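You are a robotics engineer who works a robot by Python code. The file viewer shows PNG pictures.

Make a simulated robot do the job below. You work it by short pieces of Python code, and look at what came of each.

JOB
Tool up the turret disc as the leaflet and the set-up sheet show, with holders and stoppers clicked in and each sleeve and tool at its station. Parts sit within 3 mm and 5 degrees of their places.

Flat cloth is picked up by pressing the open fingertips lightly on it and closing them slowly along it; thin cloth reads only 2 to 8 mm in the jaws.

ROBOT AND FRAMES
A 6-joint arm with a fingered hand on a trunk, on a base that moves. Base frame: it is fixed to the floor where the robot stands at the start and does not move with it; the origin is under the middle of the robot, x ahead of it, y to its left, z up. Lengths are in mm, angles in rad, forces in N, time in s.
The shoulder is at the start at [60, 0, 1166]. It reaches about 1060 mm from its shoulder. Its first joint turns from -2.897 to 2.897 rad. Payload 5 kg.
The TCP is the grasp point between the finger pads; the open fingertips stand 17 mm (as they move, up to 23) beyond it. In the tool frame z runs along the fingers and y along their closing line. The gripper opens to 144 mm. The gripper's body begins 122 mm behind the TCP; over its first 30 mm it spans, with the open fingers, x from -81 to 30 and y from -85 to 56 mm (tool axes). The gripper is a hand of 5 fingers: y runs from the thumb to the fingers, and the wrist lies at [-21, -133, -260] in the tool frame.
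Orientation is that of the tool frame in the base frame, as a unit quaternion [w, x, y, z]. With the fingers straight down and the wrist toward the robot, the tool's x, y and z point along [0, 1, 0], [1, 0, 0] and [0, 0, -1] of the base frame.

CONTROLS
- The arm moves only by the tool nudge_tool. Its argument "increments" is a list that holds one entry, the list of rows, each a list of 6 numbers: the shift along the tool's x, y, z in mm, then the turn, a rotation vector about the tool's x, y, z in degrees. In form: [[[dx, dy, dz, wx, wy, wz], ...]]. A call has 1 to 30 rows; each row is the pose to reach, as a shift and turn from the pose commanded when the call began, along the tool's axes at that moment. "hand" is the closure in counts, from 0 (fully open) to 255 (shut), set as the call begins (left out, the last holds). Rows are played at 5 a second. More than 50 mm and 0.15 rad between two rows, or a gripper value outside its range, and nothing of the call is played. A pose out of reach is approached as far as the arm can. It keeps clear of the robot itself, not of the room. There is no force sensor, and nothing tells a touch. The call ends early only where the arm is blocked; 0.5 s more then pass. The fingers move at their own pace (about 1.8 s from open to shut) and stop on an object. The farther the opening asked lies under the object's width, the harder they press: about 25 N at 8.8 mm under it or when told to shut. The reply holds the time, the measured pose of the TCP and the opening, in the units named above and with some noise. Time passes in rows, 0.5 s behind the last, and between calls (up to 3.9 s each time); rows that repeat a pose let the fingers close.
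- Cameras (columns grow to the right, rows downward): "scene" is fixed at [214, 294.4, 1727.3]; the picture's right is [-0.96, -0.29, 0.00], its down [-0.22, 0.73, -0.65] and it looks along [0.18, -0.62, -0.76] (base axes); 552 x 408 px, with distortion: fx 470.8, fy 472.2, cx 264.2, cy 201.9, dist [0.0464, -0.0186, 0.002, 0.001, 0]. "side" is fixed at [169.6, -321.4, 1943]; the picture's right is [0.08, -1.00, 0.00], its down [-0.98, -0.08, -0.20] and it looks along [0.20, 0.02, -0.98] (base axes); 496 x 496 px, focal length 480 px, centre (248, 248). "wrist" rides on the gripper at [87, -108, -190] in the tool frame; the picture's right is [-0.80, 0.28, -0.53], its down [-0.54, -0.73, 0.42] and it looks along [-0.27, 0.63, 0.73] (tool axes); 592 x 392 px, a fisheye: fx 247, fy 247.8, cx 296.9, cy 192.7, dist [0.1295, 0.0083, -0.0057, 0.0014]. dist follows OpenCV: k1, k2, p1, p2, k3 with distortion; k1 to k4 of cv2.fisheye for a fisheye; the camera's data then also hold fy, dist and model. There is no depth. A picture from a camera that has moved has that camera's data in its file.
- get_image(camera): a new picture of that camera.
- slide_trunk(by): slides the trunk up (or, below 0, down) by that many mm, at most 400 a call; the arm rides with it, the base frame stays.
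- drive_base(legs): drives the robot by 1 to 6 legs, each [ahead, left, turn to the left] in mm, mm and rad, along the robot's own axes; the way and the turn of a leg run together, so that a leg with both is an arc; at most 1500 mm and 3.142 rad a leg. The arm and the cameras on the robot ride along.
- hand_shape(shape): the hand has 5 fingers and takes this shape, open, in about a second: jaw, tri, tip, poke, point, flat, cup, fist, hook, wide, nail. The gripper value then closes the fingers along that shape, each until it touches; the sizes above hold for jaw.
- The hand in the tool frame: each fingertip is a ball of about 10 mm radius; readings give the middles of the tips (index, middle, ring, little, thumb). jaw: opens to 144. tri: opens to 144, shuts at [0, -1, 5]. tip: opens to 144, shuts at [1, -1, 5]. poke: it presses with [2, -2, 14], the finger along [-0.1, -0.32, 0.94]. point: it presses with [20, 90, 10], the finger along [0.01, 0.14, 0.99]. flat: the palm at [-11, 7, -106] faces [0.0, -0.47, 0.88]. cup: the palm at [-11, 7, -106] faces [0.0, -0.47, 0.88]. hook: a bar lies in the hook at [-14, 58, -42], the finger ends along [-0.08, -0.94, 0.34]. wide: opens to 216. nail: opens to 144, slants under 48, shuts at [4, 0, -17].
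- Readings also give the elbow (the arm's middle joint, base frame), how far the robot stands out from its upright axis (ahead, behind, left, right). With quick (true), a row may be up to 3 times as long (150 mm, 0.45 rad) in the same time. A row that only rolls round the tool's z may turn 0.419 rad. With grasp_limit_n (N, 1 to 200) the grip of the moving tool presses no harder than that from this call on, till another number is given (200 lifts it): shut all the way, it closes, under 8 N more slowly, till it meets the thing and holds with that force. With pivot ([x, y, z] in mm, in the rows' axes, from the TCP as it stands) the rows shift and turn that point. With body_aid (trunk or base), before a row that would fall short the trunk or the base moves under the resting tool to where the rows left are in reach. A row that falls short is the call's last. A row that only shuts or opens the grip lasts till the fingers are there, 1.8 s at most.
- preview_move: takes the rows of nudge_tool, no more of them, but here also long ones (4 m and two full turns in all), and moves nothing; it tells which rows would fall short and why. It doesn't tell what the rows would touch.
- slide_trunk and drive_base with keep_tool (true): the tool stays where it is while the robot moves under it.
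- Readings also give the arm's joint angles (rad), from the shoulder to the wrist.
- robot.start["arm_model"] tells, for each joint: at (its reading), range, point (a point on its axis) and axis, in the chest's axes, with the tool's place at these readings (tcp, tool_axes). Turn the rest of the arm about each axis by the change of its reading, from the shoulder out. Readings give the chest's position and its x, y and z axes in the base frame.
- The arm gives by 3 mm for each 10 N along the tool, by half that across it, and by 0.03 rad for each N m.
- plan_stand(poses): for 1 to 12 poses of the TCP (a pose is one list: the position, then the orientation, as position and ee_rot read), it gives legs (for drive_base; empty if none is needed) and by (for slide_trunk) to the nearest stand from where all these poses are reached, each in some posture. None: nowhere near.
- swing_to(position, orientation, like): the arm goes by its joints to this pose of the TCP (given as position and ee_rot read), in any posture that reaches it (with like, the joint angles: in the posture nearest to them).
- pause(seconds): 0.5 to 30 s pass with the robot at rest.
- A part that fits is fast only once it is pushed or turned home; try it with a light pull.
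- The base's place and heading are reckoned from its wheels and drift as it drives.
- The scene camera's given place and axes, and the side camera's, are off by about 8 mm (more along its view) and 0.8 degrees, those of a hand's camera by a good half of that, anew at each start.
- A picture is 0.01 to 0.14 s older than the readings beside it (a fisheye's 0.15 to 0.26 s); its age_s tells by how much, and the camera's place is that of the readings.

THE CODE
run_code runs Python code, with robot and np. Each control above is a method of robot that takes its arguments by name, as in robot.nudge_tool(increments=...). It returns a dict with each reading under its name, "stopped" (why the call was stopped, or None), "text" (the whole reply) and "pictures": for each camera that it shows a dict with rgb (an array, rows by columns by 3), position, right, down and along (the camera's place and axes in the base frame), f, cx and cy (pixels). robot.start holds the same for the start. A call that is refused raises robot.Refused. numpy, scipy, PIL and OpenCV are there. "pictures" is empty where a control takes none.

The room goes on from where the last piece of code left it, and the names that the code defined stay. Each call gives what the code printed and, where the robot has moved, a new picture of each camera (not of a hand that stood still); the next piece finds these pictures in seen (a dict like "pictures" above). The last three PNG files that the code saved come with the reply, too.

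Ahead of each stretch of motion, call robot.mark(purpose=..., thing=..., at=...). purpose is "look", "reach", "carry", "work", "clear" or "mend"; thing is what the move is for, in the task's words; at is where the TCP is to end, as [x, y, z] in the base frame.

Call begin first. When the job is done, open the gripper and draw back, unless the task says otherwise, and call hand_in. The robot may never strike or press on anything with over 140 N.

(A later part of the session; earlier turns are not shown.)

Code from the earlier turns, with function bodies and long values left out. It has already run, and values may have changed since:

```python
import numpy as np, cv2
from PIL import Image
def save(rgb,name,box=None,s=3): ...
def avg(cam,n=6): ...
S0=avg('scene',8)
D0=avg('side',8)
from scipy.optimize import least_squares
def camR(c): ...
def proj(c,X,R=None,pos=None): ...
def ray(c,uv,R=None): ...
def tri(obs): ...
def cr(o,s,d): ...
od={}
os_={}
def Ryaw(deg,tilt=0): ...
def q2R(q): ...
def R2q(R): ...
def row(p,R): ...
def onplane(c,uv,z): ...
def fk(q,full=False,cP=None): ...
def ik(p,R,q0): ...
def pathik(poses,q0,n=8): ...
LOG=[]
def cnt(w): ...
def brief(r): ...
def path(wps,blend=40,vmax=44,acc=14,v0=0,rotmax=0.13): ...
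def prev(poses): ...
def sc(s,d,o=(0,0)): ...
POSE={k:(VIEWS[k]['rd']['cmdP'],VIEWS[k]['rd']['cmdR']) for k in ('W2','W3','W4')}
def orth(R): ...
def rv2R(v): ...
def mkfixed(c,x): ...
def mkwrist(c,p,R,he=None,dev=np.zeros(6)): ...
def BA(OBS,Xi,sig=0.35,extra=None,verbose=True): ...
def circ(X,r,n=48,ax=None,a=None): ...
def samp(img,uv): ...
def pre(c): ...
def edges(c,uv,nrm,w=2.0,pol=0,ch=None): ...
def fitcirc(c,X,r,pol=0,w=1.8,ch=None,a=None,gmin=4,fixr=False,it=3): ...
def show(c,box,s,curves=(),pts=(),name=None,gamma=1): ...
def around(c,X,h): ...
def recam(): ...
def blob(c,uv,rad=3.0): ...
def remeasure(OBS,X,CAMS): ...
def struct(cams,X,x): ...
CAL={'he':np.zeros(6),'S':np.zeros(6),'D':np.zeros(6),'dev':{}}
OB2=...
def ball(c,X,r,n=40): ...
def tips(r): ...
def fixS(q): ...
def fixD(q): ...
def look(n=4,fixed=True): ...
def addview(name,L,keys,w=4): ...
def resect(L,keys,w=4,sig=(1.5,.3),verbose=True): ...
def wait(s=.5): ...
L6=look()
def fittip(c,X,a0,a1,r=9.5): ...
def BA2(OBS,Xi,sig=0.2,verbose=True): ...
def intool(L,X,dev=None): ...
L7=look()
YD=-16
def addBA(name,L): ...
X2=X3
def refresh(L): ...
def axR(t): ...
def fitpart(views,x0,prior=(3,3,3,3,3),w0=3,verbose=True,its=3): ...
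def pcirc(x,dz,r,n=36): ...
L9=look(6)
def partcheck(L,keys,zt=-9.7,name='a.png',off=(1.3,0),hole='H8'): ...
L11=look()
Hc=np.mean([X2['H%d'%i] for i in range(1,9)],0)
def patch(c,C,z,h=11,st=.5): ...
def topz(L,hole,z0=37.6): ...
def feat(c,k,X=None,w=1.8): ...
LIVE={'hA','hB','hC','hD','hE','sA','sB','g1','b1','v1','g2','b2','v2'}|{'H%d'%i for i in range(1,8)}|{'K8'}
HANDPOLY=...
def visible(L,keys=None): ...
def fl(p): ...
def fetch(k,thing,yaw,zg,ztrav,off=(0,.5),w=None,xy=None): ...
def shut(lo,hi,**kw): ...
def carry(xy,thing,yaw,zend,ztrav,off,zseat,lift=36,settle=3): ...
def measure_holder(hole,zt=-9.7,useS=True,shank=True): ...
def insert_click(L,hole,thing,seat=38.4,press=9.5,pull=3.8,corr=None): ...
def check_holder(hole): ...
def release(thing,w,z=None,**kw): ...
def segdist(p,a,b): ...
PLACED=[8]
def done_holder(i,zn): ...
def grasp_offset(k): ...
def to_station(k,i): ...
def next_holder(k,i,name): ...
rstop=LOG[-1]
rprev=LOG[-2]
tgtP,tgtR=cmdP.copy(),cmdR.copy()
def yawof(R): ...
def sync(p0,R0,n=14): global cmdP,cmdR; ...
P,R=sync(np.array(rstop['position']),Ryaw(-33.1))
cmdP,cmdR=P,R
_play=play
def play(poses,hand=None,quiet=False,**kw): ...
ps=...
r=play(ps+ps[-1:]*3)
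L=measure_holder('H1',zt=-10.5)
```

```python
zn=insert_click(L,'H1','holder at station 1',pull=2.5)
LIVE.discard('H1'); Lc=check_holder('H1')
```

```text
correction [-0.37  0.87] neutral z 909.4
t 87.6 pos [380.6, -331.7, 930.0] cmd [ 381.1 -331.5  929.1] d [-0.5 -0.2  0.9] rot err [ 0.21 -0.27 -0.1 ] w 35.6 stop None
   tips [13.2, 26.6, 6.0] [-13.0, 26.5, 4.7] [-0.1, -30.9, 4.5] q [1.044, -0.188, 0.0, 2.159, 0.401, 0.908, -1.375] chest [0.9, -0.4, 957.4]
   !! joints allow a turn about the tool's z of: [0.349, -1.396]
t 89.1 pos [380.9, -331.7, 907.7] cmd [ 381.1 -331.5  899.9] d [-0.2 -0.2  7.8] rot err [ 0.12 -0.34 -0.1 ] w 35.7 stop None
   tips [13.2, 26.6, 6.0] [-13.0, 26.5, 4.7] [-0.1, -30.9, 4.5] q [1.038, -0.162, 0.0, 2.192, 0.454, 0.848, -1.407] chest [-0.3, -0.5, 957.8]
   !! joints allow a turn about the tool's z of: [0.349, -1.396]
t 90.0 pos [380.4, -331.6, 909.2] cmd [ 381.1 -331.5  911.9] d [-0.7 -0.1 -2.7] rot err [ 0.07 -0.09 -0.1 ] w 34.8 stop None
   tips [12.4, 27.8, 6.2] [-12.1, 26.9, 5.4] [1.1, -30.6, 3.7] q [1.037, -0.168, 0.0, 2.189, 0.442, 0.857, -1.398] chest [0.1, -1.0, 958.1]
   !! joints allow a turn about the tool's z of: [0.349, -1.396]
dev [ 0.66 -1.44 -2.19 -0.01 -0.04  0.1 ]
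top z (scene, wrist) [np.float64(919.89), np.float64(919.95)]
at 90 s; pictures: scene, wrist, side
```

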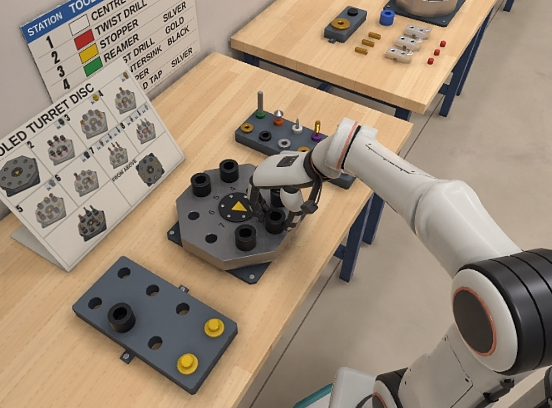

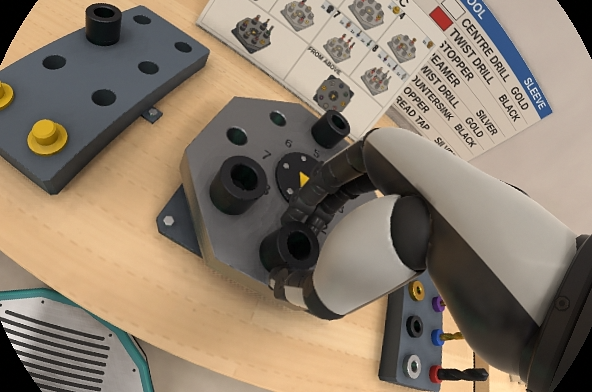

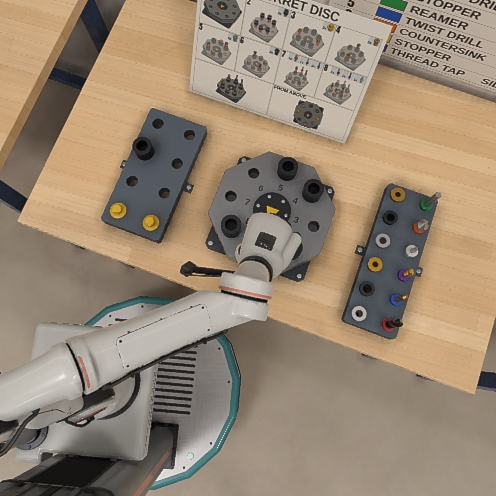

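```python
done_holder(1,zn)
fetch('hC','sixth holder',YD,881,950); shut(31,42)
L=to_station('hC',6)
```

```text
t 91.1 pos [381.3, -331.5, 908.4] cmd [ 381.1 -331.5  907.9] d [0.2 0.  0.5] rot err [ 0.07 -0.09 -0.1 ] w 56.5 stop None
   tips [11.7, 40.0, 6.4] [-11.8, 39.0, 5.2] [0.1, -41.8, 3.9] q [1.038, -0.164, 0.0, 2.19, 0.45, 0.852, -1.403] chest [-0.2, -0.8, 958.3]
   !! joints allow a turn about the tool's z of: [0.349, -1.396]
t 95.2 pos [610.2, -42.9, 882.0] cmd [610.8 -41.6 881. ] d [-0.6 -1.3  1. ] rot err [ 0.  -0.  -0.1] w 63.1 stop None
   tips [12.2, 41.9, 6.2] [-11.8, 40.4, 5.0] [0.6, -44.3, 3.8] q [0.065, 0.007, 0.0, 2.084, -0.438, 0.504, 0.328] chest [1.4, -0.7, 958.2]
   !! joints allow a turn about the tool's z of: [3.665, 0.0]
t 96.7 pos [609.9, -43.0, 882.0] cmd [610.8 -41.6 881. ] d [-0.9 -1.4  1. ] rot err [ 0.  -0.  -0.1] w 36.2 stop None
   tips [12.9, 27.1, 6.3] [-13.0, 24.7, 4.7] [-0.3, -32.8, 4.2] q [0.065, 0.007, 0.0, 2.084, -0.438, 0.504, 0.328] chest [1.3, -0.7, 958.2]
   !! joints allow a turn about the tool's z of: [3.665, 0.0]
in tool [ 2.35 -2.78 -8.34]
t 100.9 pos [569.3, -312.7, 945.5] cmd [ 570.8 -313.2  945.7] d [-1.5  0.5 -0.2] rot err [ 0.  -0.  -0.1] w 34.2 stop None
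   tips [12.0, 27.7, 6.1] [-12.0, 24.8, 4.9] [-0.6, -32.1, 4.5] q [0.668, 0.108, 0.0, 1.798, 0.182, 0.768, -0.82] chest [1.3, -0.5, 956.7]
   !! joints allow a turn about the tool's z of: [2.618, -1.745]
dev [ 0.27 -2.49 -0.72 -0.36 -0.29  0.  ] {'H3': [-0.2, 0.12], 'H7': [0.09, -0.02], 'b1': [0.13, 0.16], 'v1': [0.01, -0.32]}
part [ 570.47 -312.47  952.49   -1.35    0.21] (0, 13) n48 -0.04/0.16; (0, 22.9) n44 -0.00/0.24; (-35, 22.9) n13 0.24/0.20; (-64, 12) n10 -0.06/0.08;
part [ 570.6  -312.51  952.48   -1.23    0.27] (0, 13) n48 -0.01/0.17; (0, 22.9) n42 0.01/0.20; (-35, 22.9) n12 0.22/0.23; (-64, 12) n10 -0.03/0.09; (0, 13) n48 0.13/0.17; (0, 22.9) n38 -0.11/0.31; (-35, 22.9) n19 0.05/0.15; (-64, 12) n10 -0.14/0.09;
in tool [ 2.86 -1.26 -7.57] top-hole [ 1.65 -2.32 71.15] tip-hole [ 1.34 -3.69  7.16]
at 101 s; pictures: scene, wrist, side, a.png
```

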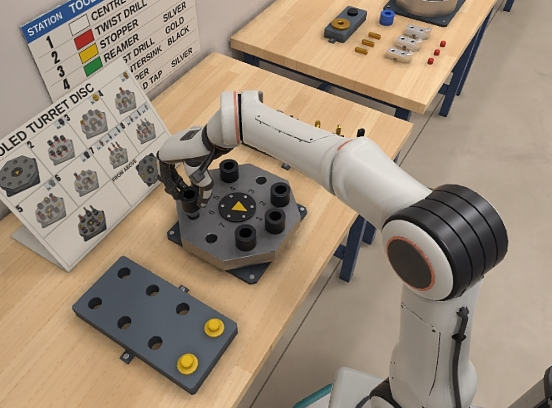

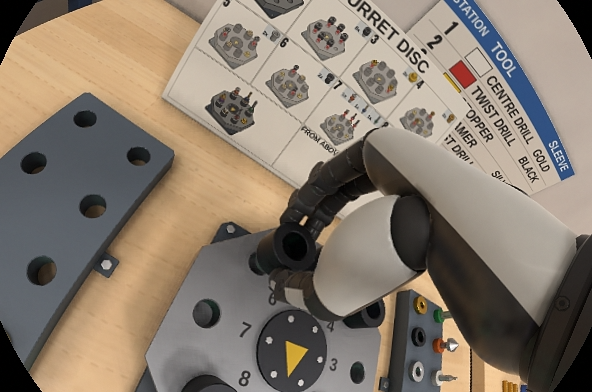

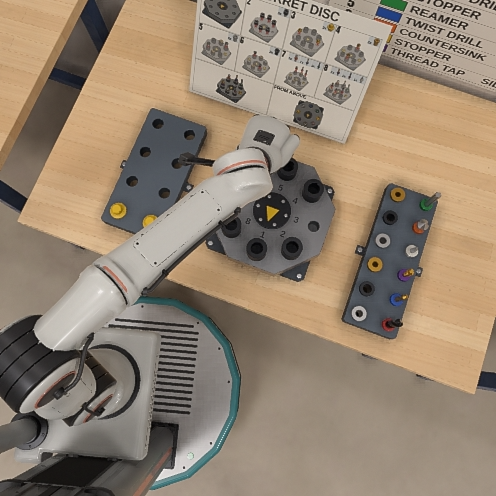

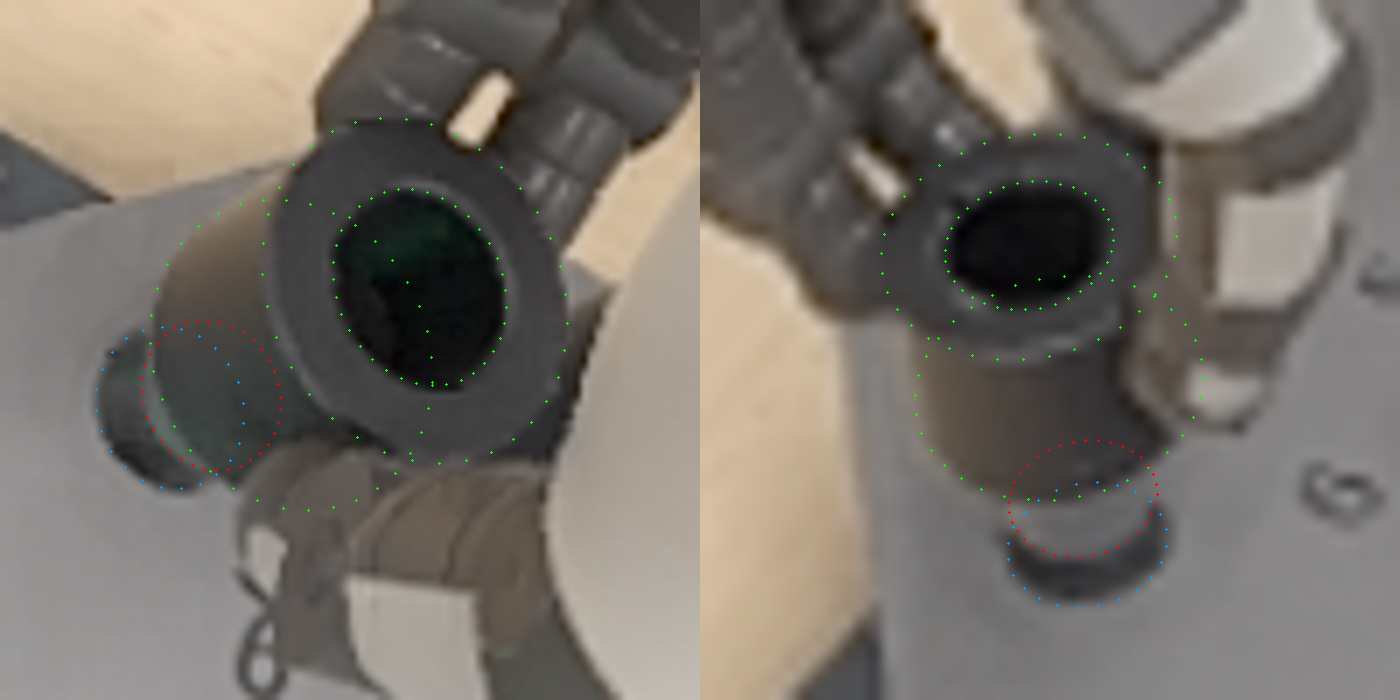

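```python
zn=insert_click(L,'H6','holder at station 6',pull=3,corr=(-1.4,3.4))
LIVE.discard('H6'); Lc=check_holder('H6')
```

```text
correction [-1.4  3.4] neutral z 912.9
t 102.3 pos [570.4, -309.4, 931.3] cmd [ 569.4 -309.8  931.7] d [ 1.   0.4 -0.4] rot err [-0.09 -0.07  0.15] w 34.1 stop None
   tips [12.0, 27.7, 6.1] [-12.0, 24.8, 4.9] [-0.6, -32.1, 4.5] q [0.663, 0.112, 0.0, 1.831, 0.206, 0.728, -0.826] chest [1.4, -0.6, 956.7]
   !! joints allow a turn about the tool's z of: [2.618, -1.745]
t 103.8 pos [569.4, -310.7, 911.2] cmd [ 569.4 -309.8  903.4] d [ 0.  -0.9  7.8] rot err [ 0.05 -0.25 -0.1 ] w 35.0 stop None
   tips [12.2, 26.0, 6.1] [-12.0, 24.8, 4.9] [-3.1, -31.4, 3.8] q [0.665, 0.133, 0.0, 1.861, 0.255, 0.67, -0.85] chest [1.0, 0.9, 957.5]
   !! joints allow a turn about the tool's z of: [0.175, -1.745]
t 104.7 pos [569.2, -310.3, 910.9] cmd [ 569.4 -309.8  915.9] d [-0.2 -0.5 -5. ] rot err [0.18 0.14 0.15] w 34.3 stop None
   tips [12.2, 26.0, 6.1] [-12.0, 24.8, 4.9] [-3.1, -31.4, 3.8] q [0.665, 0.133, 0.0, 1.854, 0.244, 0.686, -0.848] chest [1.1, -0.8, 958.1]
   !! joints allow a turn about the tool's z of: [0.175, -1.745]
dev [ 0.46 -2.42 -1.51  0.18 -0.28  0.15]
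top z (scene, wrist) [np.float64(919.94), np.float64(921.55)]
at 105 s; pictures: scene, wrist, side
```

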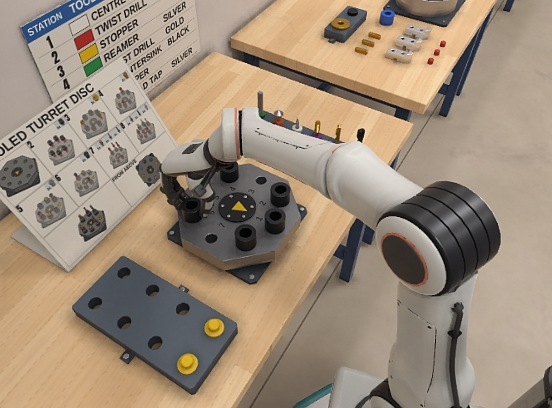

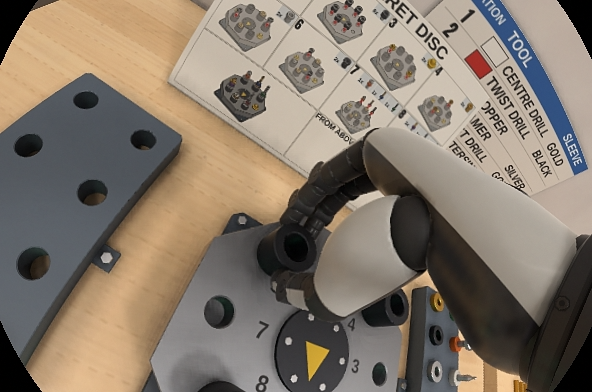

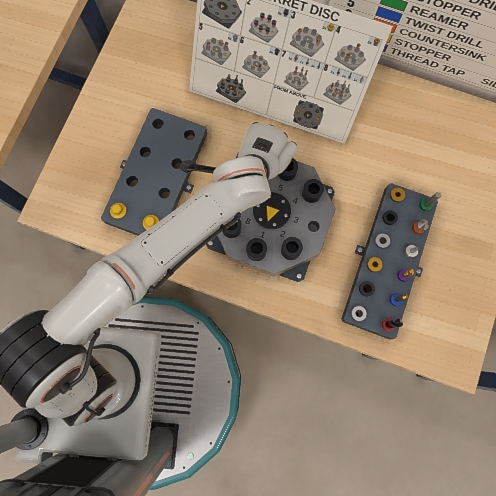

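```python
refresh(L6);refresh(L7)
CAMS=recam()
def fitdims(views,x0,r0,a0,a1,pol,freexy=False,w0=2):
    """one circle, radius and height free, over several views"""
    x=np.r_[x0,r0].astype(float)
    for it in range(3):
        M=[]
        for c in views:
            az=np.arctan2(*(c['position']-x[:3])[1::-1]); a=az+np.radians(np.arange(a0,a1,7.5))
            uv=proj(c,circ(x[:3],x[3],a=a)); t=proj(c,circ(x[:3],x[3],a=a+.01))-uv
            n=np.stack([t[:,1],-t[:,0]],1); n/=np.linalg.norm(n,axis=1)[:,None]
            n*=np.sign((n*(proj(c,circ(x[:3],x[3]+1,a=a))-uv)).sum(1))[:,None]
            d,g=edges(c,uv,n,w0 if it==0 else 1.1,pol if np.isscalar(pol) else 0,None if np.isscalar(pol) else pol); m=g>3
            M.append((c,a[m],(uv+n*d[:,None])[m],n[m]))
        s=least_squares(lambda y:np.r_[np.concatenate([((proj(c,circ(y[:3],y[3],a=a))-u)*n).sum(1) for c,a,u,n in M if len(a)])/.3,(y[:2]-x0[:2])/(3 if freexy else .01),(y[2]-x0[2])/5],x,loss='cauchy'); x=s.x
    return x.round(2),round(float(np.median(np.abs(s.fun))*.3),2)
V=[CAMS['W3'],CAMS['W4'],CAMS['S'],CAMS['D'],L9['Wr'],L11['Wr'],CAMS['W8']]
for k in ('sA','sB'):
    print(k,X2[k].round(2),'flange',fitdims(V,X2[k],19.2,-180,180,[-.5,-.4,.5],True),'knob',fitdims(V,X2[k]+[0,0,14],11,-80,80,-1))
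ims=[]
for c in (L11['Wr'],CAMS['W7'],CAMS['S']):
    k='sB' if c is not CAMS['W7'] else 'sA'; h=30 if c is not CAMS['S'] else 15
    ims.append(show(c,around(c,X2[k]+[0,0,5],h),300/h,[circ(X2[k],19.2),(circ(X2[k]+[0,0,14],11,24),0),(circ(X2[k],11,24),2)],gamma=1.3))
Image.fromarray(np.hstack(ims)).save('a.png')
c=L['Wr']; show(c,(385,280,475,392),10,name='b.png',gamma=.7)
show(Lc['Wr'],(260,300,400,392),9,name='c.png',gamma=.7);
```

```text
sA [457.22   1.74 856.79] flange (array([457.35,   1.88, 856.57,  19.1 ]), 0.09) knob (array([457.22,   1.74, 870.42,  10.78]), 0.13)
sB [434.53 -79.06 856.72] flange (array([434.62, -79.04, 856.2 ,  19.11]), 0.08) knob (array([434.53, -79.06, 870.19,  10.88]), 0.11)
at 105 s; pictures: a.png, b.png, c.png
```

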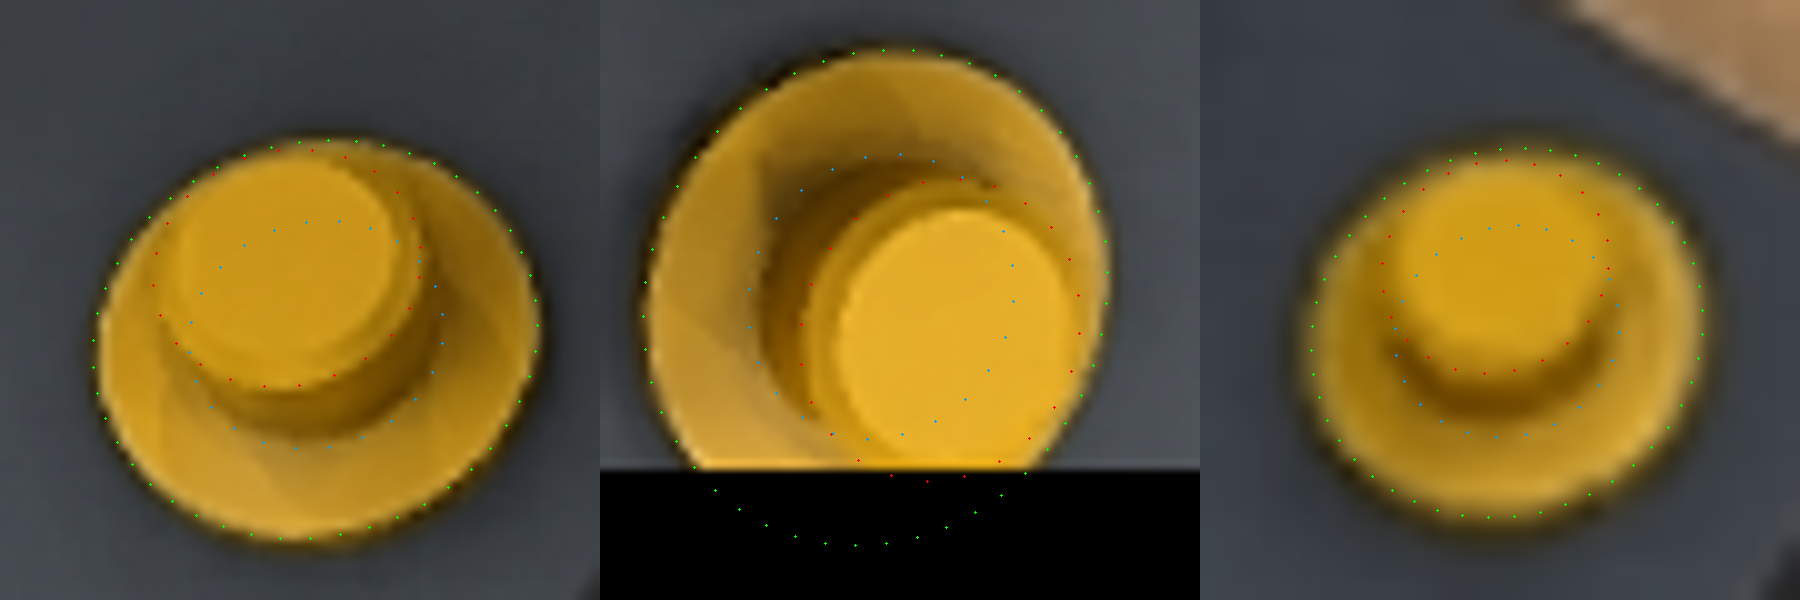

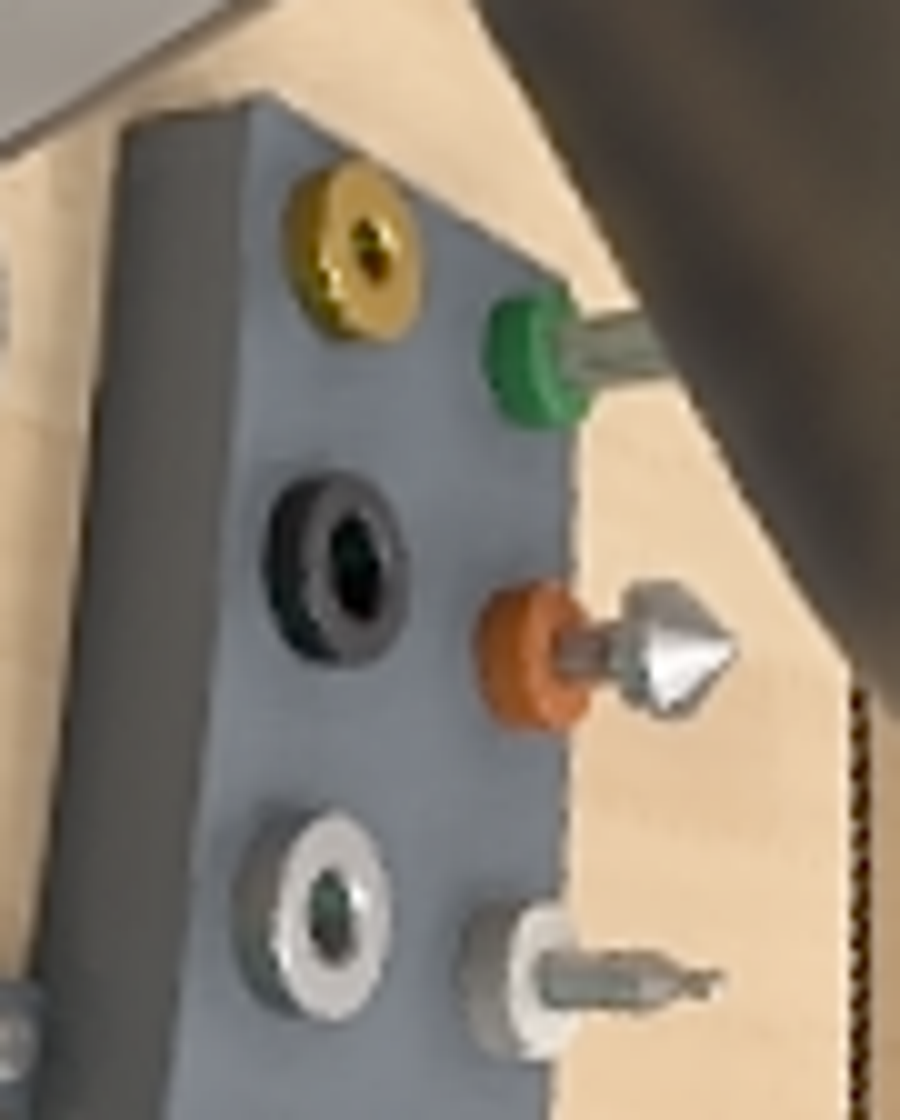

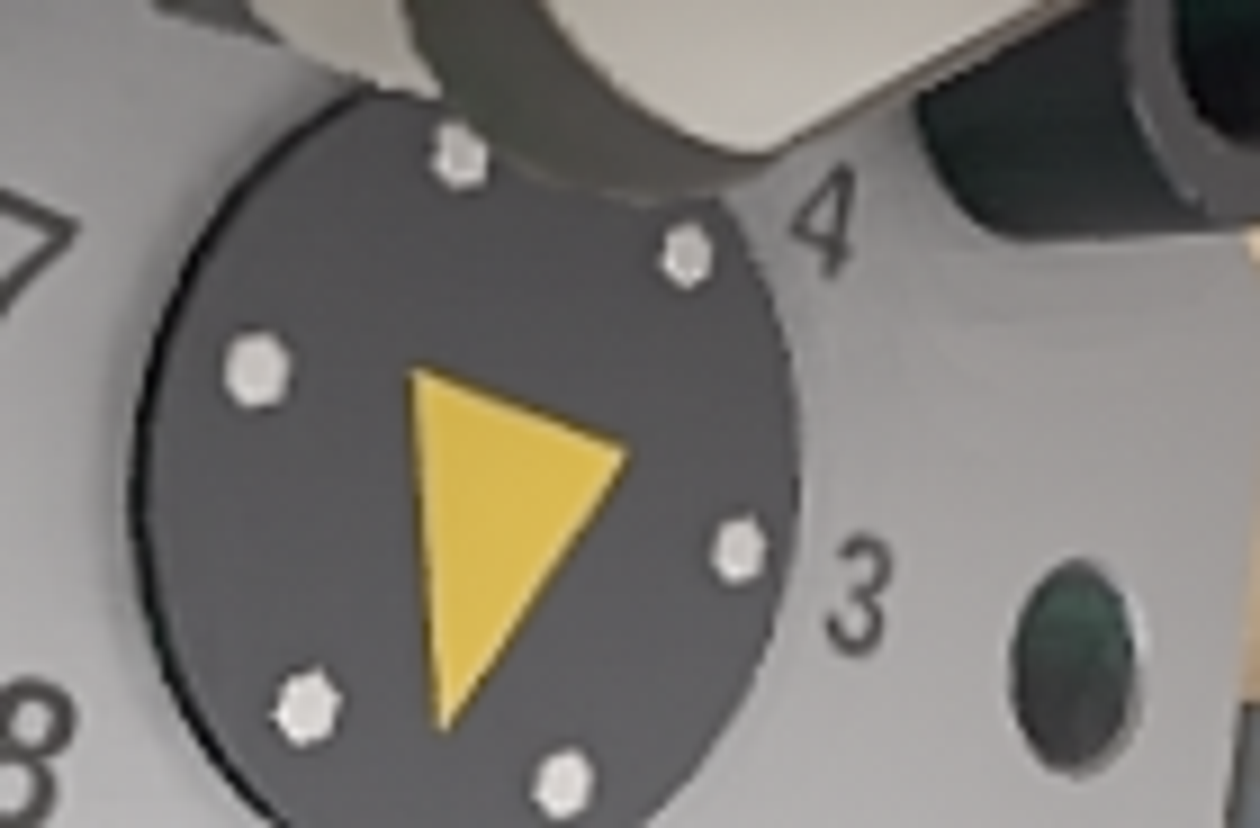

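```python
dm=cr((195,140),9,dict(m0=(669,509),m1=(792,553),m2=(818,680),m3=(715,761),m4=(590,716),m5=(568,590)))
sm=cr((155,150),9,dict(m0=(608,501),m1=(685,417),m2=(815,420),m3=(873,508),m4=(797,597),m5=(663,593)))
for k in dm:
    OB2['D'][k]=blob(D0,dm[k]); OB2['S'][k]=blob(S0,sm[k]); X2[k]=tri([(CAMS['D'],OB2['D'][k]),(CAMS['S'],OB2['S'][k])])[0]
for k in ('p8','p2','p6','tl','tr'):
    OB2['D'][k]=blob(D0,od[k],2.8); OB2['S'][k]=blob(S0,os_[k],3); X2[k]=tri([(CAMS['D'],OB2['D'][k]),(CAMS['S'],OB2['S'][k])])[0]
for k in 'ABCDEF': X2['T'+k]=X2['h'+k]+[0,0,-37.7]
_feat2=feat
def feat(c,k,X=None,w=1.8):
    X=X2[k] if X is None else X
    if k[0] in 'mpt':
        f=fitcirc(c,X,3.7 if k[0]=='m' else 4.8,pol=-1,w=min(w,3),gmin=10)
        return f if f and 2.8<f['r']<6.2 else None
    f=_feat2(c,k,X,w)
    r0={'H':13,'h':13,'K':13,'T':13.3,'g':6.3,'v':8,'b':9.6,'s':19.2}[k[0]]
    return f if f and abs(f['r']-r0)<1.3 else None
def visible(L,keys=None):
    out=[]
    for k in sorted(LIVE if keys is None else keys):
        u=proj(L['W'],circ(X2[k],{'s':19,'m':5,'p':6,'t':6}.get(k[0],13),12))
        if (u[:,0]<4).any() or (u[:,0]>588).any() or (u[:,1]<4).any() or (u[:,1]>388).any() or (np.hypot(u[:,0]-297,u[:,1]-193)>325).any(): continue
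        if any(cv2.pointPolygonTest(HANDPOLY,(float(a),float(b)),False)>0 for a,b in u): continue
        # hidden behind a placed holder?
        cp=L['W']['position']; hid=False
        for j in PLACED:
            if k=='K%d'%j: continue
            for z in (885,895,905,921):
                if z>X2[k][2]:
                    q=X2[k]+(cp-X2[k])*(z-X2[k][2])/(cp[2]-X2[k][2])
                    if np.linalg.norm(q[:2]-X2['H%d'%j][:2])<23+(6 if k[0] in 'mpt' else 12): hid=True
        if X2[k][2]<870:
            for z in (850,883):
                if z>X2[k][2]:
                    q=X2[k]+(cp-X2[k])*(z-X2[k][2])/(cp[2]-X2[k][2])
                    if np.linalg.norm(q[:2]-Hc[:2])<146: hid=True
        if not hid: out.append(k)
    return out
LM={'m%d'%i for i in range(6)}|{'p8','p2','p6','tl','tr'}
for v in ('W2','W3','W4','W6','W7','W8'):
    Lx={'W':CAMS[v]}; sv=list(PLACED); PLACED[:]=[]
    for k in visible(Lx,LM):
        f=feat(CAMS[v],k,w=3)
        if f and f['rms']<.3 and f['n']>40: OB2[v][k]=f['uv']
    PLACED[:]=sv
LIVE|=LM|{'T'+k for k in 'ABCDEF'}
for nm,Lx in (('W20',L),('W21',Lc)):
    resect(Lx,visible(Lx),sig=(3,.4)); addBA(nm,Lx)
POSE['W21']=(Lc['p']+[0,0,-4.5],Lc['R']); CAL['dev']['W21']=Lc['dev']+[0,0,4.5,0,0,0]
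for v,q in (('S',Lc['S']),('D',Lc['D'])):
    for k in ['T'+k for k in 'ABCDEF']:
        f=feat(q,k)
        if f and f['rms']<.25: OB2[v][k]=f['uv']
X3=BA2(OB2,X2); CAMS=recam()
print({k:(X3[k]-X2[k]).round(1).tolist() for k in X3 if not k.endswith('tip')})
```

```text
dev [ 0.47 -1.84  0.44 -0.16  0.    0.02] {'H3': [0.12, -0.15], 'H7': [0.59, 0.01], 'TA': [0.26, 0.07], 'TB': [-0.08, -0.15], 'TC': [0.03, -0.0], 'TD': [0.12, -0.21], 'TF': [-0.26, -0.05], 'b1': [0.21, 0.07], 'm2': [-0.15, -0.05], 'm3': [-0.12, 0.28], 'm4': [-0.29, -0.08], 'm5': [-0.11, -0.07], 'p6': [0.26, 0.28], 'tr': [-0.19, 1.32], 'v1': [-0.07, -0.49]}
dev [ 0.79 -2.3  -3.49  0.06  0.29  0.1 ] {'H3': [0.34, 0.14], 'H7': [0.61, -0.02], 'TA': [0.17, -0.02], 'TB': [0.09, -0.09], 'TC': [-0.01, 0.12], 'TD': [-0.06, -0.23], 'TF': [-0.13, -0.11], 'm2': [-0.27, 0.08], 'm4': [-0.39, -0.06], 'm5': [-0.17, -0.24], 'p6': [0.35, 0.39], 'tr': [-0.23, 1.25], 'v1': [0.02, -0.45]}
he [-1.856  3.98   0.402  0.223 -0.098 -0.381] 
S [ 5.435 -9.098 -4.301  0.067 -0.196 -0.004] 
D [-6.315 -5.63   4.575 -0.253 -0.204  0.247]
W2 [ 4.233  1.691 -1.712 -0.127 -0.198 -0.031]
W3 [ 2.708  1.653 -0.18  -0.221  0.096 -0.057]
W4 [ 1.325  4.067 -1.055 -0.182 -0.215  0.014]
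W0 [-0.006  0.169 -0.254 -0.192 -0.225 -0.022]
W6 [ 0.106  0.524 -0.599  0.15   0.013 -0.058]
W8 [-0.945  0.631  1.699  0.1   -0.109  0.046]
W7 [-0.762 -0.328 -1.137  0.129  0.048 -0.036]
W20 [ 0.069 -0.758  0.104 -0.121 -0.096  0.004]
W21 [ 0.32  -1.145  0.847  0.024  0.102  0.091]
S 45 rms 0.21 {'redtip': [0.1, -1.2], 'tr': [-0.7, 1.1]}
D 45 rms 0.16 {'redtip': [0.2, -0.8]}
W2 26 rms 0.11 {}
W3 23 rms 0.22 {'redtip': [-0.9, 0.8]}
W4 19 rms 0.1 {}
W0 8 rms 0.1 {}
W6 9 rms 0.1 {}
W8 15 rms 0.11 {}
W7 8 rms 0.08 {}
W20 15 rms 0.09 {}
W21 13 rms 0.1 {}
tips 2 rms 0.58 {'i': [-0.8, 0.3], 'm': [0.6, -0.5]}
{'H1': [0.1, 0.2, -0.2], 'H2': [0.3, 0.4, -0.2], 'H3': [0.3, 0.8, -0.3], 'H4': [0.1, 1.0, -0.2], 'H5': [-0.2, 1.0, -0.2], 'H6': [-0.5, 0.7, -0.3], 'H7': [-0.5, 0.5, -0.3], 'H8': [-0.2, 0.2, -0.2], 'hA': [-1.2, 0.4, -0.6], 'hB': [-0.9, 0.5, -0.6], 'hC': [-1.1, 0.1, -0.6], 'hD': [-0.8, 0.2, -0.6], 'hE': [-1.0, -0.2, -0.5], 'hF': [-0.7, -0.1, -0.5], 'sA': [-1.0, -0.4, -0.4], 'sB': [-0.7, -0.4, -0.4], 'g1': [0.5, 1.7, -0.1], 'b1': [0.8, 1.5, -0.3], 'v1': [0.4, 1.5, 0.1], 'g2': [0.9, 1.1, -0.0], 'b2': [1.0, 0.9, -0.0], 'v2': [1.1, 0.7, -0.0], 'm0': [-0.1, 0.5, -0.4], 'm1': [0.1, 0.4, -0.8], 'm2': [0.1, 0.5, 0.0], 'm3': [0.2, 0.3, -0.4], 'm4': [-0.2, -0.1, -0.4], 'm5': [-0.3, 0.5, 0.2], 'p8': [-0.2, -0.3, -0.1], 'p2': [0.3, 0.2, -0.2], 'p6': [-0.2, 1.0, -0.1], 'tl': [-0.7, -1.0, -0.2], 'tr': [1.0, 1.0, -4.3], 'TA': [-1.2, 0.7, -0.5], 'TB': [-0.8, 0.5, -0.9], 'TC': [-1.0, 0.3, -0.7], 'TD': [-0.9, 0.3, -1.1], 'TE': [-1.1, -0.3, -0.2], 'TF': [-0.8, -0.1, -1.0]}
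at 105 s; pictures: none, as the robot has not moved
```

```python
X2.update(X3)
for j in PLACED: X2['K%d'%j]=X2['H%d'%j]+[0,0,38.2]
done_holder(6,zn)
def hover(k,thing,yaw,zh,ztrav,zg,off=(0,0),via=None,w=None,settle=3):
    R=Ryaw(yaw); G=np.r_[X2[k][:2],zh]-R@np.r_[off,0]
    robot.mark(purpose='reach',thing=thing,at=fl(np.r_[G[:2],zg]))
    wp=[(np.r_[cmdP[:2],ztrav],cmdR,30)]+([via] if via else [])+[(np.r_[G[:2],ztrav],R),(G+[0,0,8],R,22),(G,R,6)]
    ps=path(wp,blend=[14]+([60] if via else [])+[30,3])
    return play(ps+ps[-1:]*settle,hand=None if w is None else cnt(w))
Y3=-80
hover('sB','first stopper',Y3,888,950,874.5)
L=look(5); resect(L,visible(L)); print('in tool',intool(L,X2['sB']))
c=L['Wr']; k='sB'
show(c,(220,170,360,330),6,[circ(X2[k],19.2),(circ(X2[k]+[0,0,14],11,24),0)],name='a.png',gamma=.8);
```

```text
t 105.8 pos [570.2, -308.8, 912.6] cmd [ 569.4 -309.8  911.4] d [0.8 1.  1.2] rot err [-0.    0.    0.06] w 56.1 stop None
   tips [12.4, 39.6, 5.8] [-12.7, 40.4, 5.9] [-0.9, -43.4, 4.5] q [0.663, 0.129, 0.0, 1.859, 0.248, 0.677, -0.843] chest [0.7, -0.3, 958.3]
   !! joints allow a turn about the tool's z of: [0.175, -1.745]
t 110.3 pos [434.0, -79.8, 887.9] cmd [433.9 -79.4 888. ] d [ 0.1 -0.4 -0.1] rot err [ 0.02 -0.23 -0.02] w 62.1 stop None
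   tips [12.6, 41.6, 5.9] [-12.6, 43.0, 6.2] [-1.5, -44.0, 3.7] q [-0.143, -0.244, 0.0, 2.313, -1.103, 1.368, 1.477] chest [0.4, -0.3, 958.2]
   !! joints allow a turn about the tool's z of: [2.618, -0.873]
dev [ 0.82 -0.87  2.25 -0.08  0.2   0.13] {'H3': [-0.4, -0.11], 'H7': [0.01, 0.12], 'K4': [-0.03, 0.26], 'K5': [-0.15, 0.04], 'K6': [0.04, 0.22], 'TA': [-0.24, -0.12], 'TB': [-0.28, 0.04], 'TC': [-0.11, -0.07], 'TD': [-0.17, 0.29], 'TE': [0.01, -0.56], 'TF': [-0.09, 0.15], 'm0': [0.01, 0.08], 'm1': [0.69, 0.16], 'm2': [0.59, 0.12], 'm3': [0.14, -0.3], 'm4': [0.28, 0.05], 'm5': [0.35, -0.07], 'p6': [-0.26, -0.08], 'sA': [0.14, -0.32], 'tl': [0.18, 0.13], 'v1': [-0.16, -0.19]}
in tool [-0.528 -1.022 33.895]
at 110 s; pictures: scene, wrist, side, a.png
```

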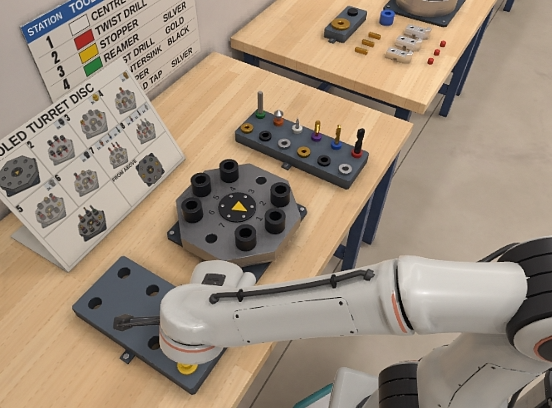

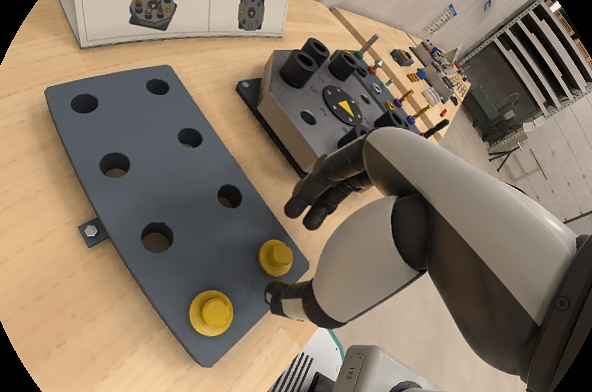

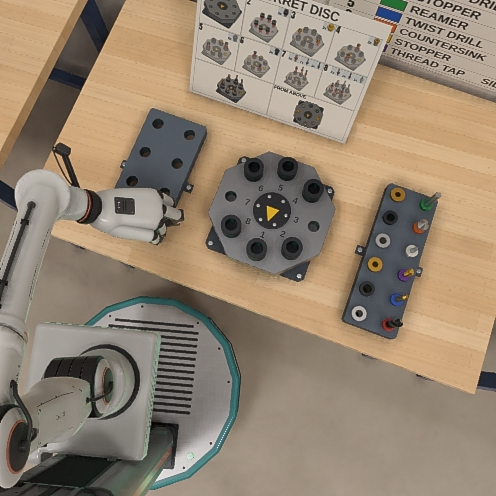

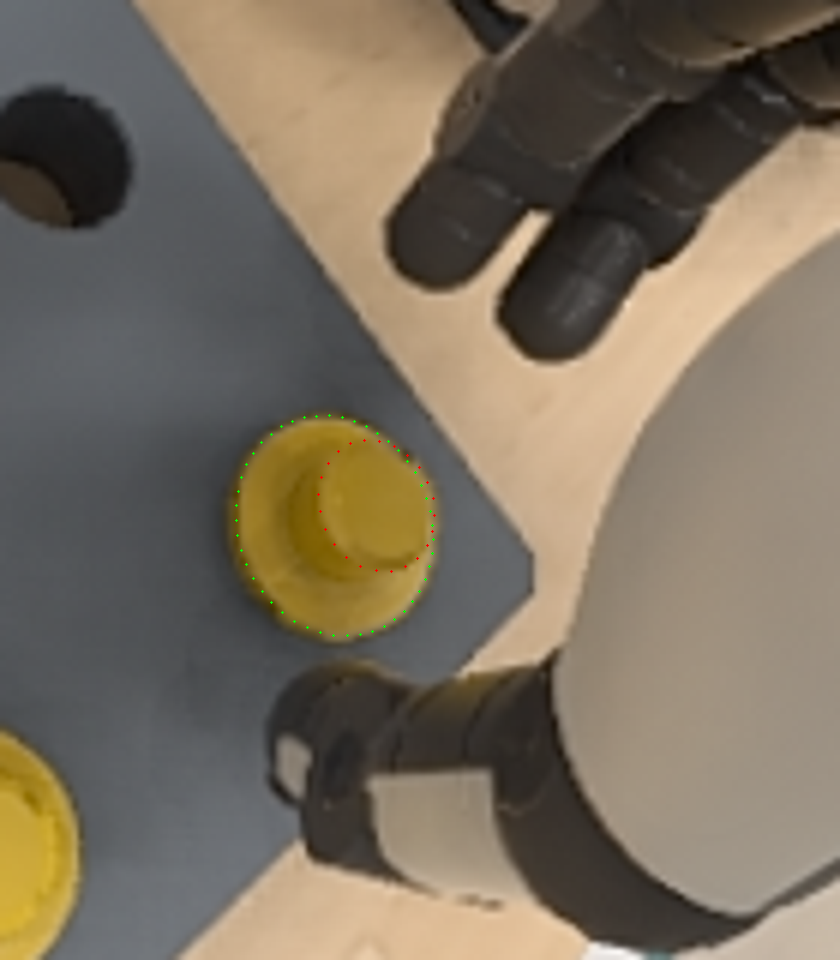

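```python
def descend(L,k,want,w):
    o=intool(L,X2[k]); d=cmdR@(o-np.array(want)); print('move',d.round(2))
    ps=path([(cmdP+[d[0],d[1],d[2]*.4],cmdR,6),(cmdP+d,cmdR,5)],blend=3)
    return play(ps,hand=cnt(w))
descend(L,'sB',(-.6,1.0,17.8),38)
shut(8,24)
L=look(5,False); LIVE.discard('sB'); resect(L,visible(L)); print('in tool',intool(L,X2['sB']))
c=L['Wr']; k='sB'
show(c,(235,195,345,305),8,[circ(X2[k],19.2),(circ(X2[k]+[0,0,14],11,24),0)],name='a.png',gamma=.8);
```

```text
move [ -0.28   2.   -16.09]
t 111.4 pos [432.3, -78.3, 872.9] cmd [433.6 -77.4 871.9] d [-1.3 -0.9  1. ] rot err [ 0.02 -0.23 -0.02] w 38.4 stop None
   tips [13.2, 28.7, 5.1] [-12.8, 29.1, 6.6] [-0.3, -30.1, 4.0] q [-0.148, -0.222, 0.0, 2.335, -1.103, 1.332, 1.527] chest [0.4, -0.3, 958.2]
   !! joints allow a turn about the tool's z of: [2.618, -0.873]
t 112.7 pos [433.7, -79.6, 875.1] cmd [433.6 -77.4 871.9] d [ 0.1 -2.2  3.2] rot err [-0.22 -0.13  0.21] w 12.2 stop None
   tips [13.3, 14.0, 6.3] [-12.2, 12.2, 6.8] [-0.1, -24.5, 4.9] q [-0.148, -0.223, 0.0, 2.334, -1.107, 1.335, 1.524] chest [0.2, -0.6, 958.3]
   !! joints allow a turn about the tool's z of: [2.618, -0.873]
dev [ 1.35 -1.97  3.65 -0.2   0.13  0.13] {'H3': [-0.18, 0.04], 'H7': [-0.02, 0.25], 'K2': [-0.24, 0.05], 'K4': [0.05, 0.14], 'K5': [-0.2, -0.14], 'K6': [0.28, 0.2], 'TA': [-0.23, -0.18], 'TB': [-0.33, 0.01], 'TC': [-0.26, -0.05], 'TD': [-0.13, 0.34], 'TE': [0.25, -0.57], 'TF': [-0.3, 0.14], 'm0': [0.04, 0.11], 'm1': [0.3, -0.22], 'm2': [0.36, 0.14], 'm3': [0.09, -0.34], 'm4': [0.25, -0.05], 'm5': [0.13, -0.25], 'p6': [-0.44, 0.16], 'sA': [0.18, -0.22], 'tl': [0.24, 0.1], 'v1': [0.16, 0.17]}
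in tool [-1.006 -0.214 19.197]
at 113 s; pictures: scene, wrist, side, a.png
```

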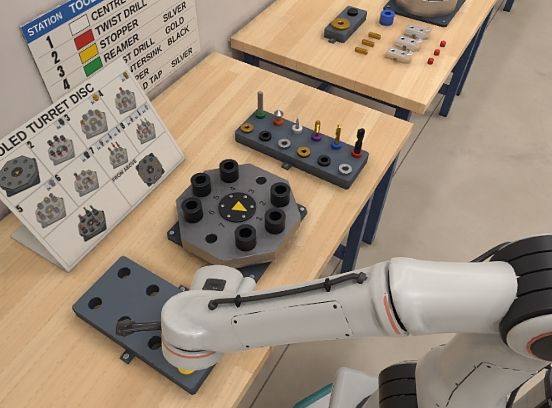

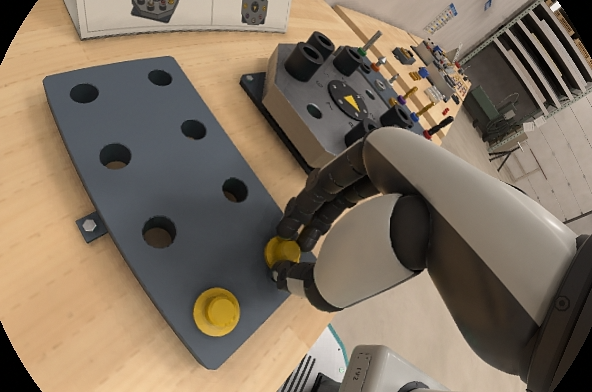

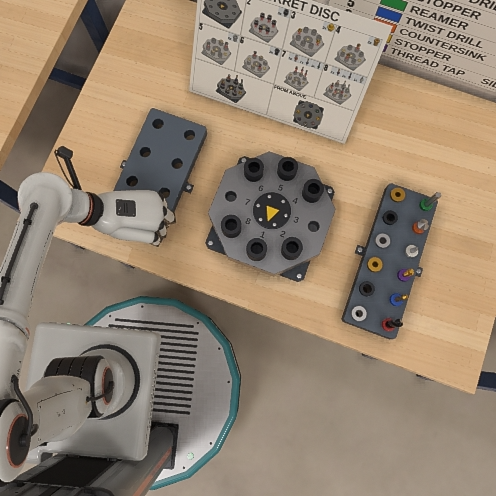

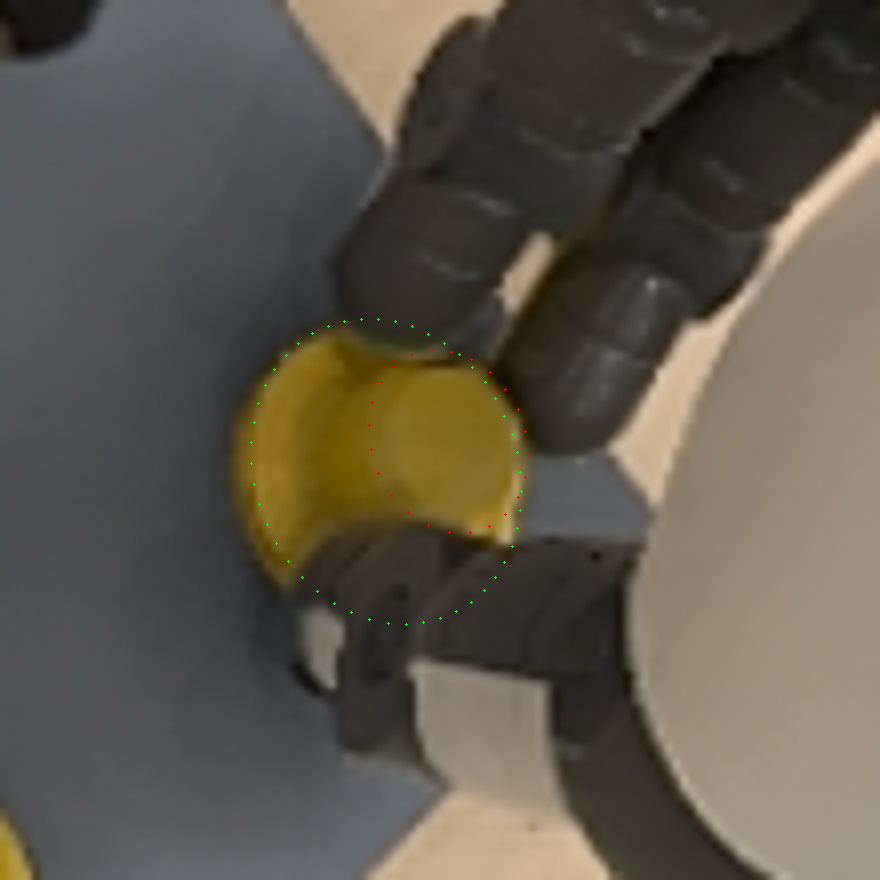

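```python
STOP_W=[(0,19.2,-70,15,[-.5,-.4,.5]),(-2.5,19.6,-55,5,0)]
def carry(xy,thing,yaw,zend,ztrav,off,zseat,lift=36,settle=3,via=None,**kw):
    R=Ryaw(yaw); T=np.r_[xy,zend]-R@np.r_[off,0]
    robot.mark(purpose='carry',thing=thing,at=fl(np.r_[T[:2],zseat]))
    wp=[(cmdP+[0,0,lift],cmdR,12),(np.r_[cmdP[:2],ztrav],cmdR,35)]+([via] if via else [])+[(np.r_[T[:2],ztrav],R),(np.r_[T[:2],zend+6],R,22),(T,R,6)]
    ps=path(wp,blend=[4,30]+([70] if via else [])+[min(22,ztrav-zend-6),3])
    return play(ps+ps[-1:]*settle,**kw)
carry(X2['H3'][:2],'stopper for station 3',Y3,938,958,(0,-1),902,via=(np.r_[512,-262,958],Ryaw(Y3)))
L=look(6); resect(L,visible(L))
c=L['Wr']; ref=cmdP+L['dev'][:3]+cmdR@np.array([0,-1,19.2])
a=show(c,(235,205,335,305),8,[circ(ref,19.2),(circ(ref+[0,0,14],11,24),0),(circ(X2['H3'],13,24),2)],gamma=.7)
c=L['S']; b=show(c,around(c,cmdP-[0,0,20],25),16,[circ(ref,19.2),(circ(X2['H3'],13,24),2)],gamma=.7)
Image.fromarray(np.hstack([a,b])).save('a.png')
```

```text
t 117.3 pos [454.5, -457.6, 936.7] cmd [ 452.8 -458.6  938. ] d [ 1.7  1.  -1.3] rot err [ 0.01 -0.11  0.1 ] w 11.4 stop None
   tips [12.2, 13.3, 4.5] [-12.9, 11.0, 5.8] [0.7, -20.1, 3.7] q [0.759, 0.124, 0.0, 1.805, -0.78, 0.867, 0.731] chest [-0.0, -0.3, 957.8]
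   !! joints allow a turn about the tool's z of: [1.745, -2.443]
dev [ 4.58 -1.7  -1.03  0.09  0.    0.11] {'K4': [0.14, -0.0], 'K5': [-0.26, 0.03], 'K6': [-0.11, 0.01], 'b1': [0.06, 0.07], 'g1': [-0.12, 0.03], 'm0': [-0.0, 0.04], 'm1': [0.27, 0.01], 'm2': [-0.1, 0.08], 'm3': [-0.1, 0.14], 'm4': [0.14, -0.23], 'm5': [0.06, -0.22]}
at 117 s; pictures: scene, wrist, side, a.png
```

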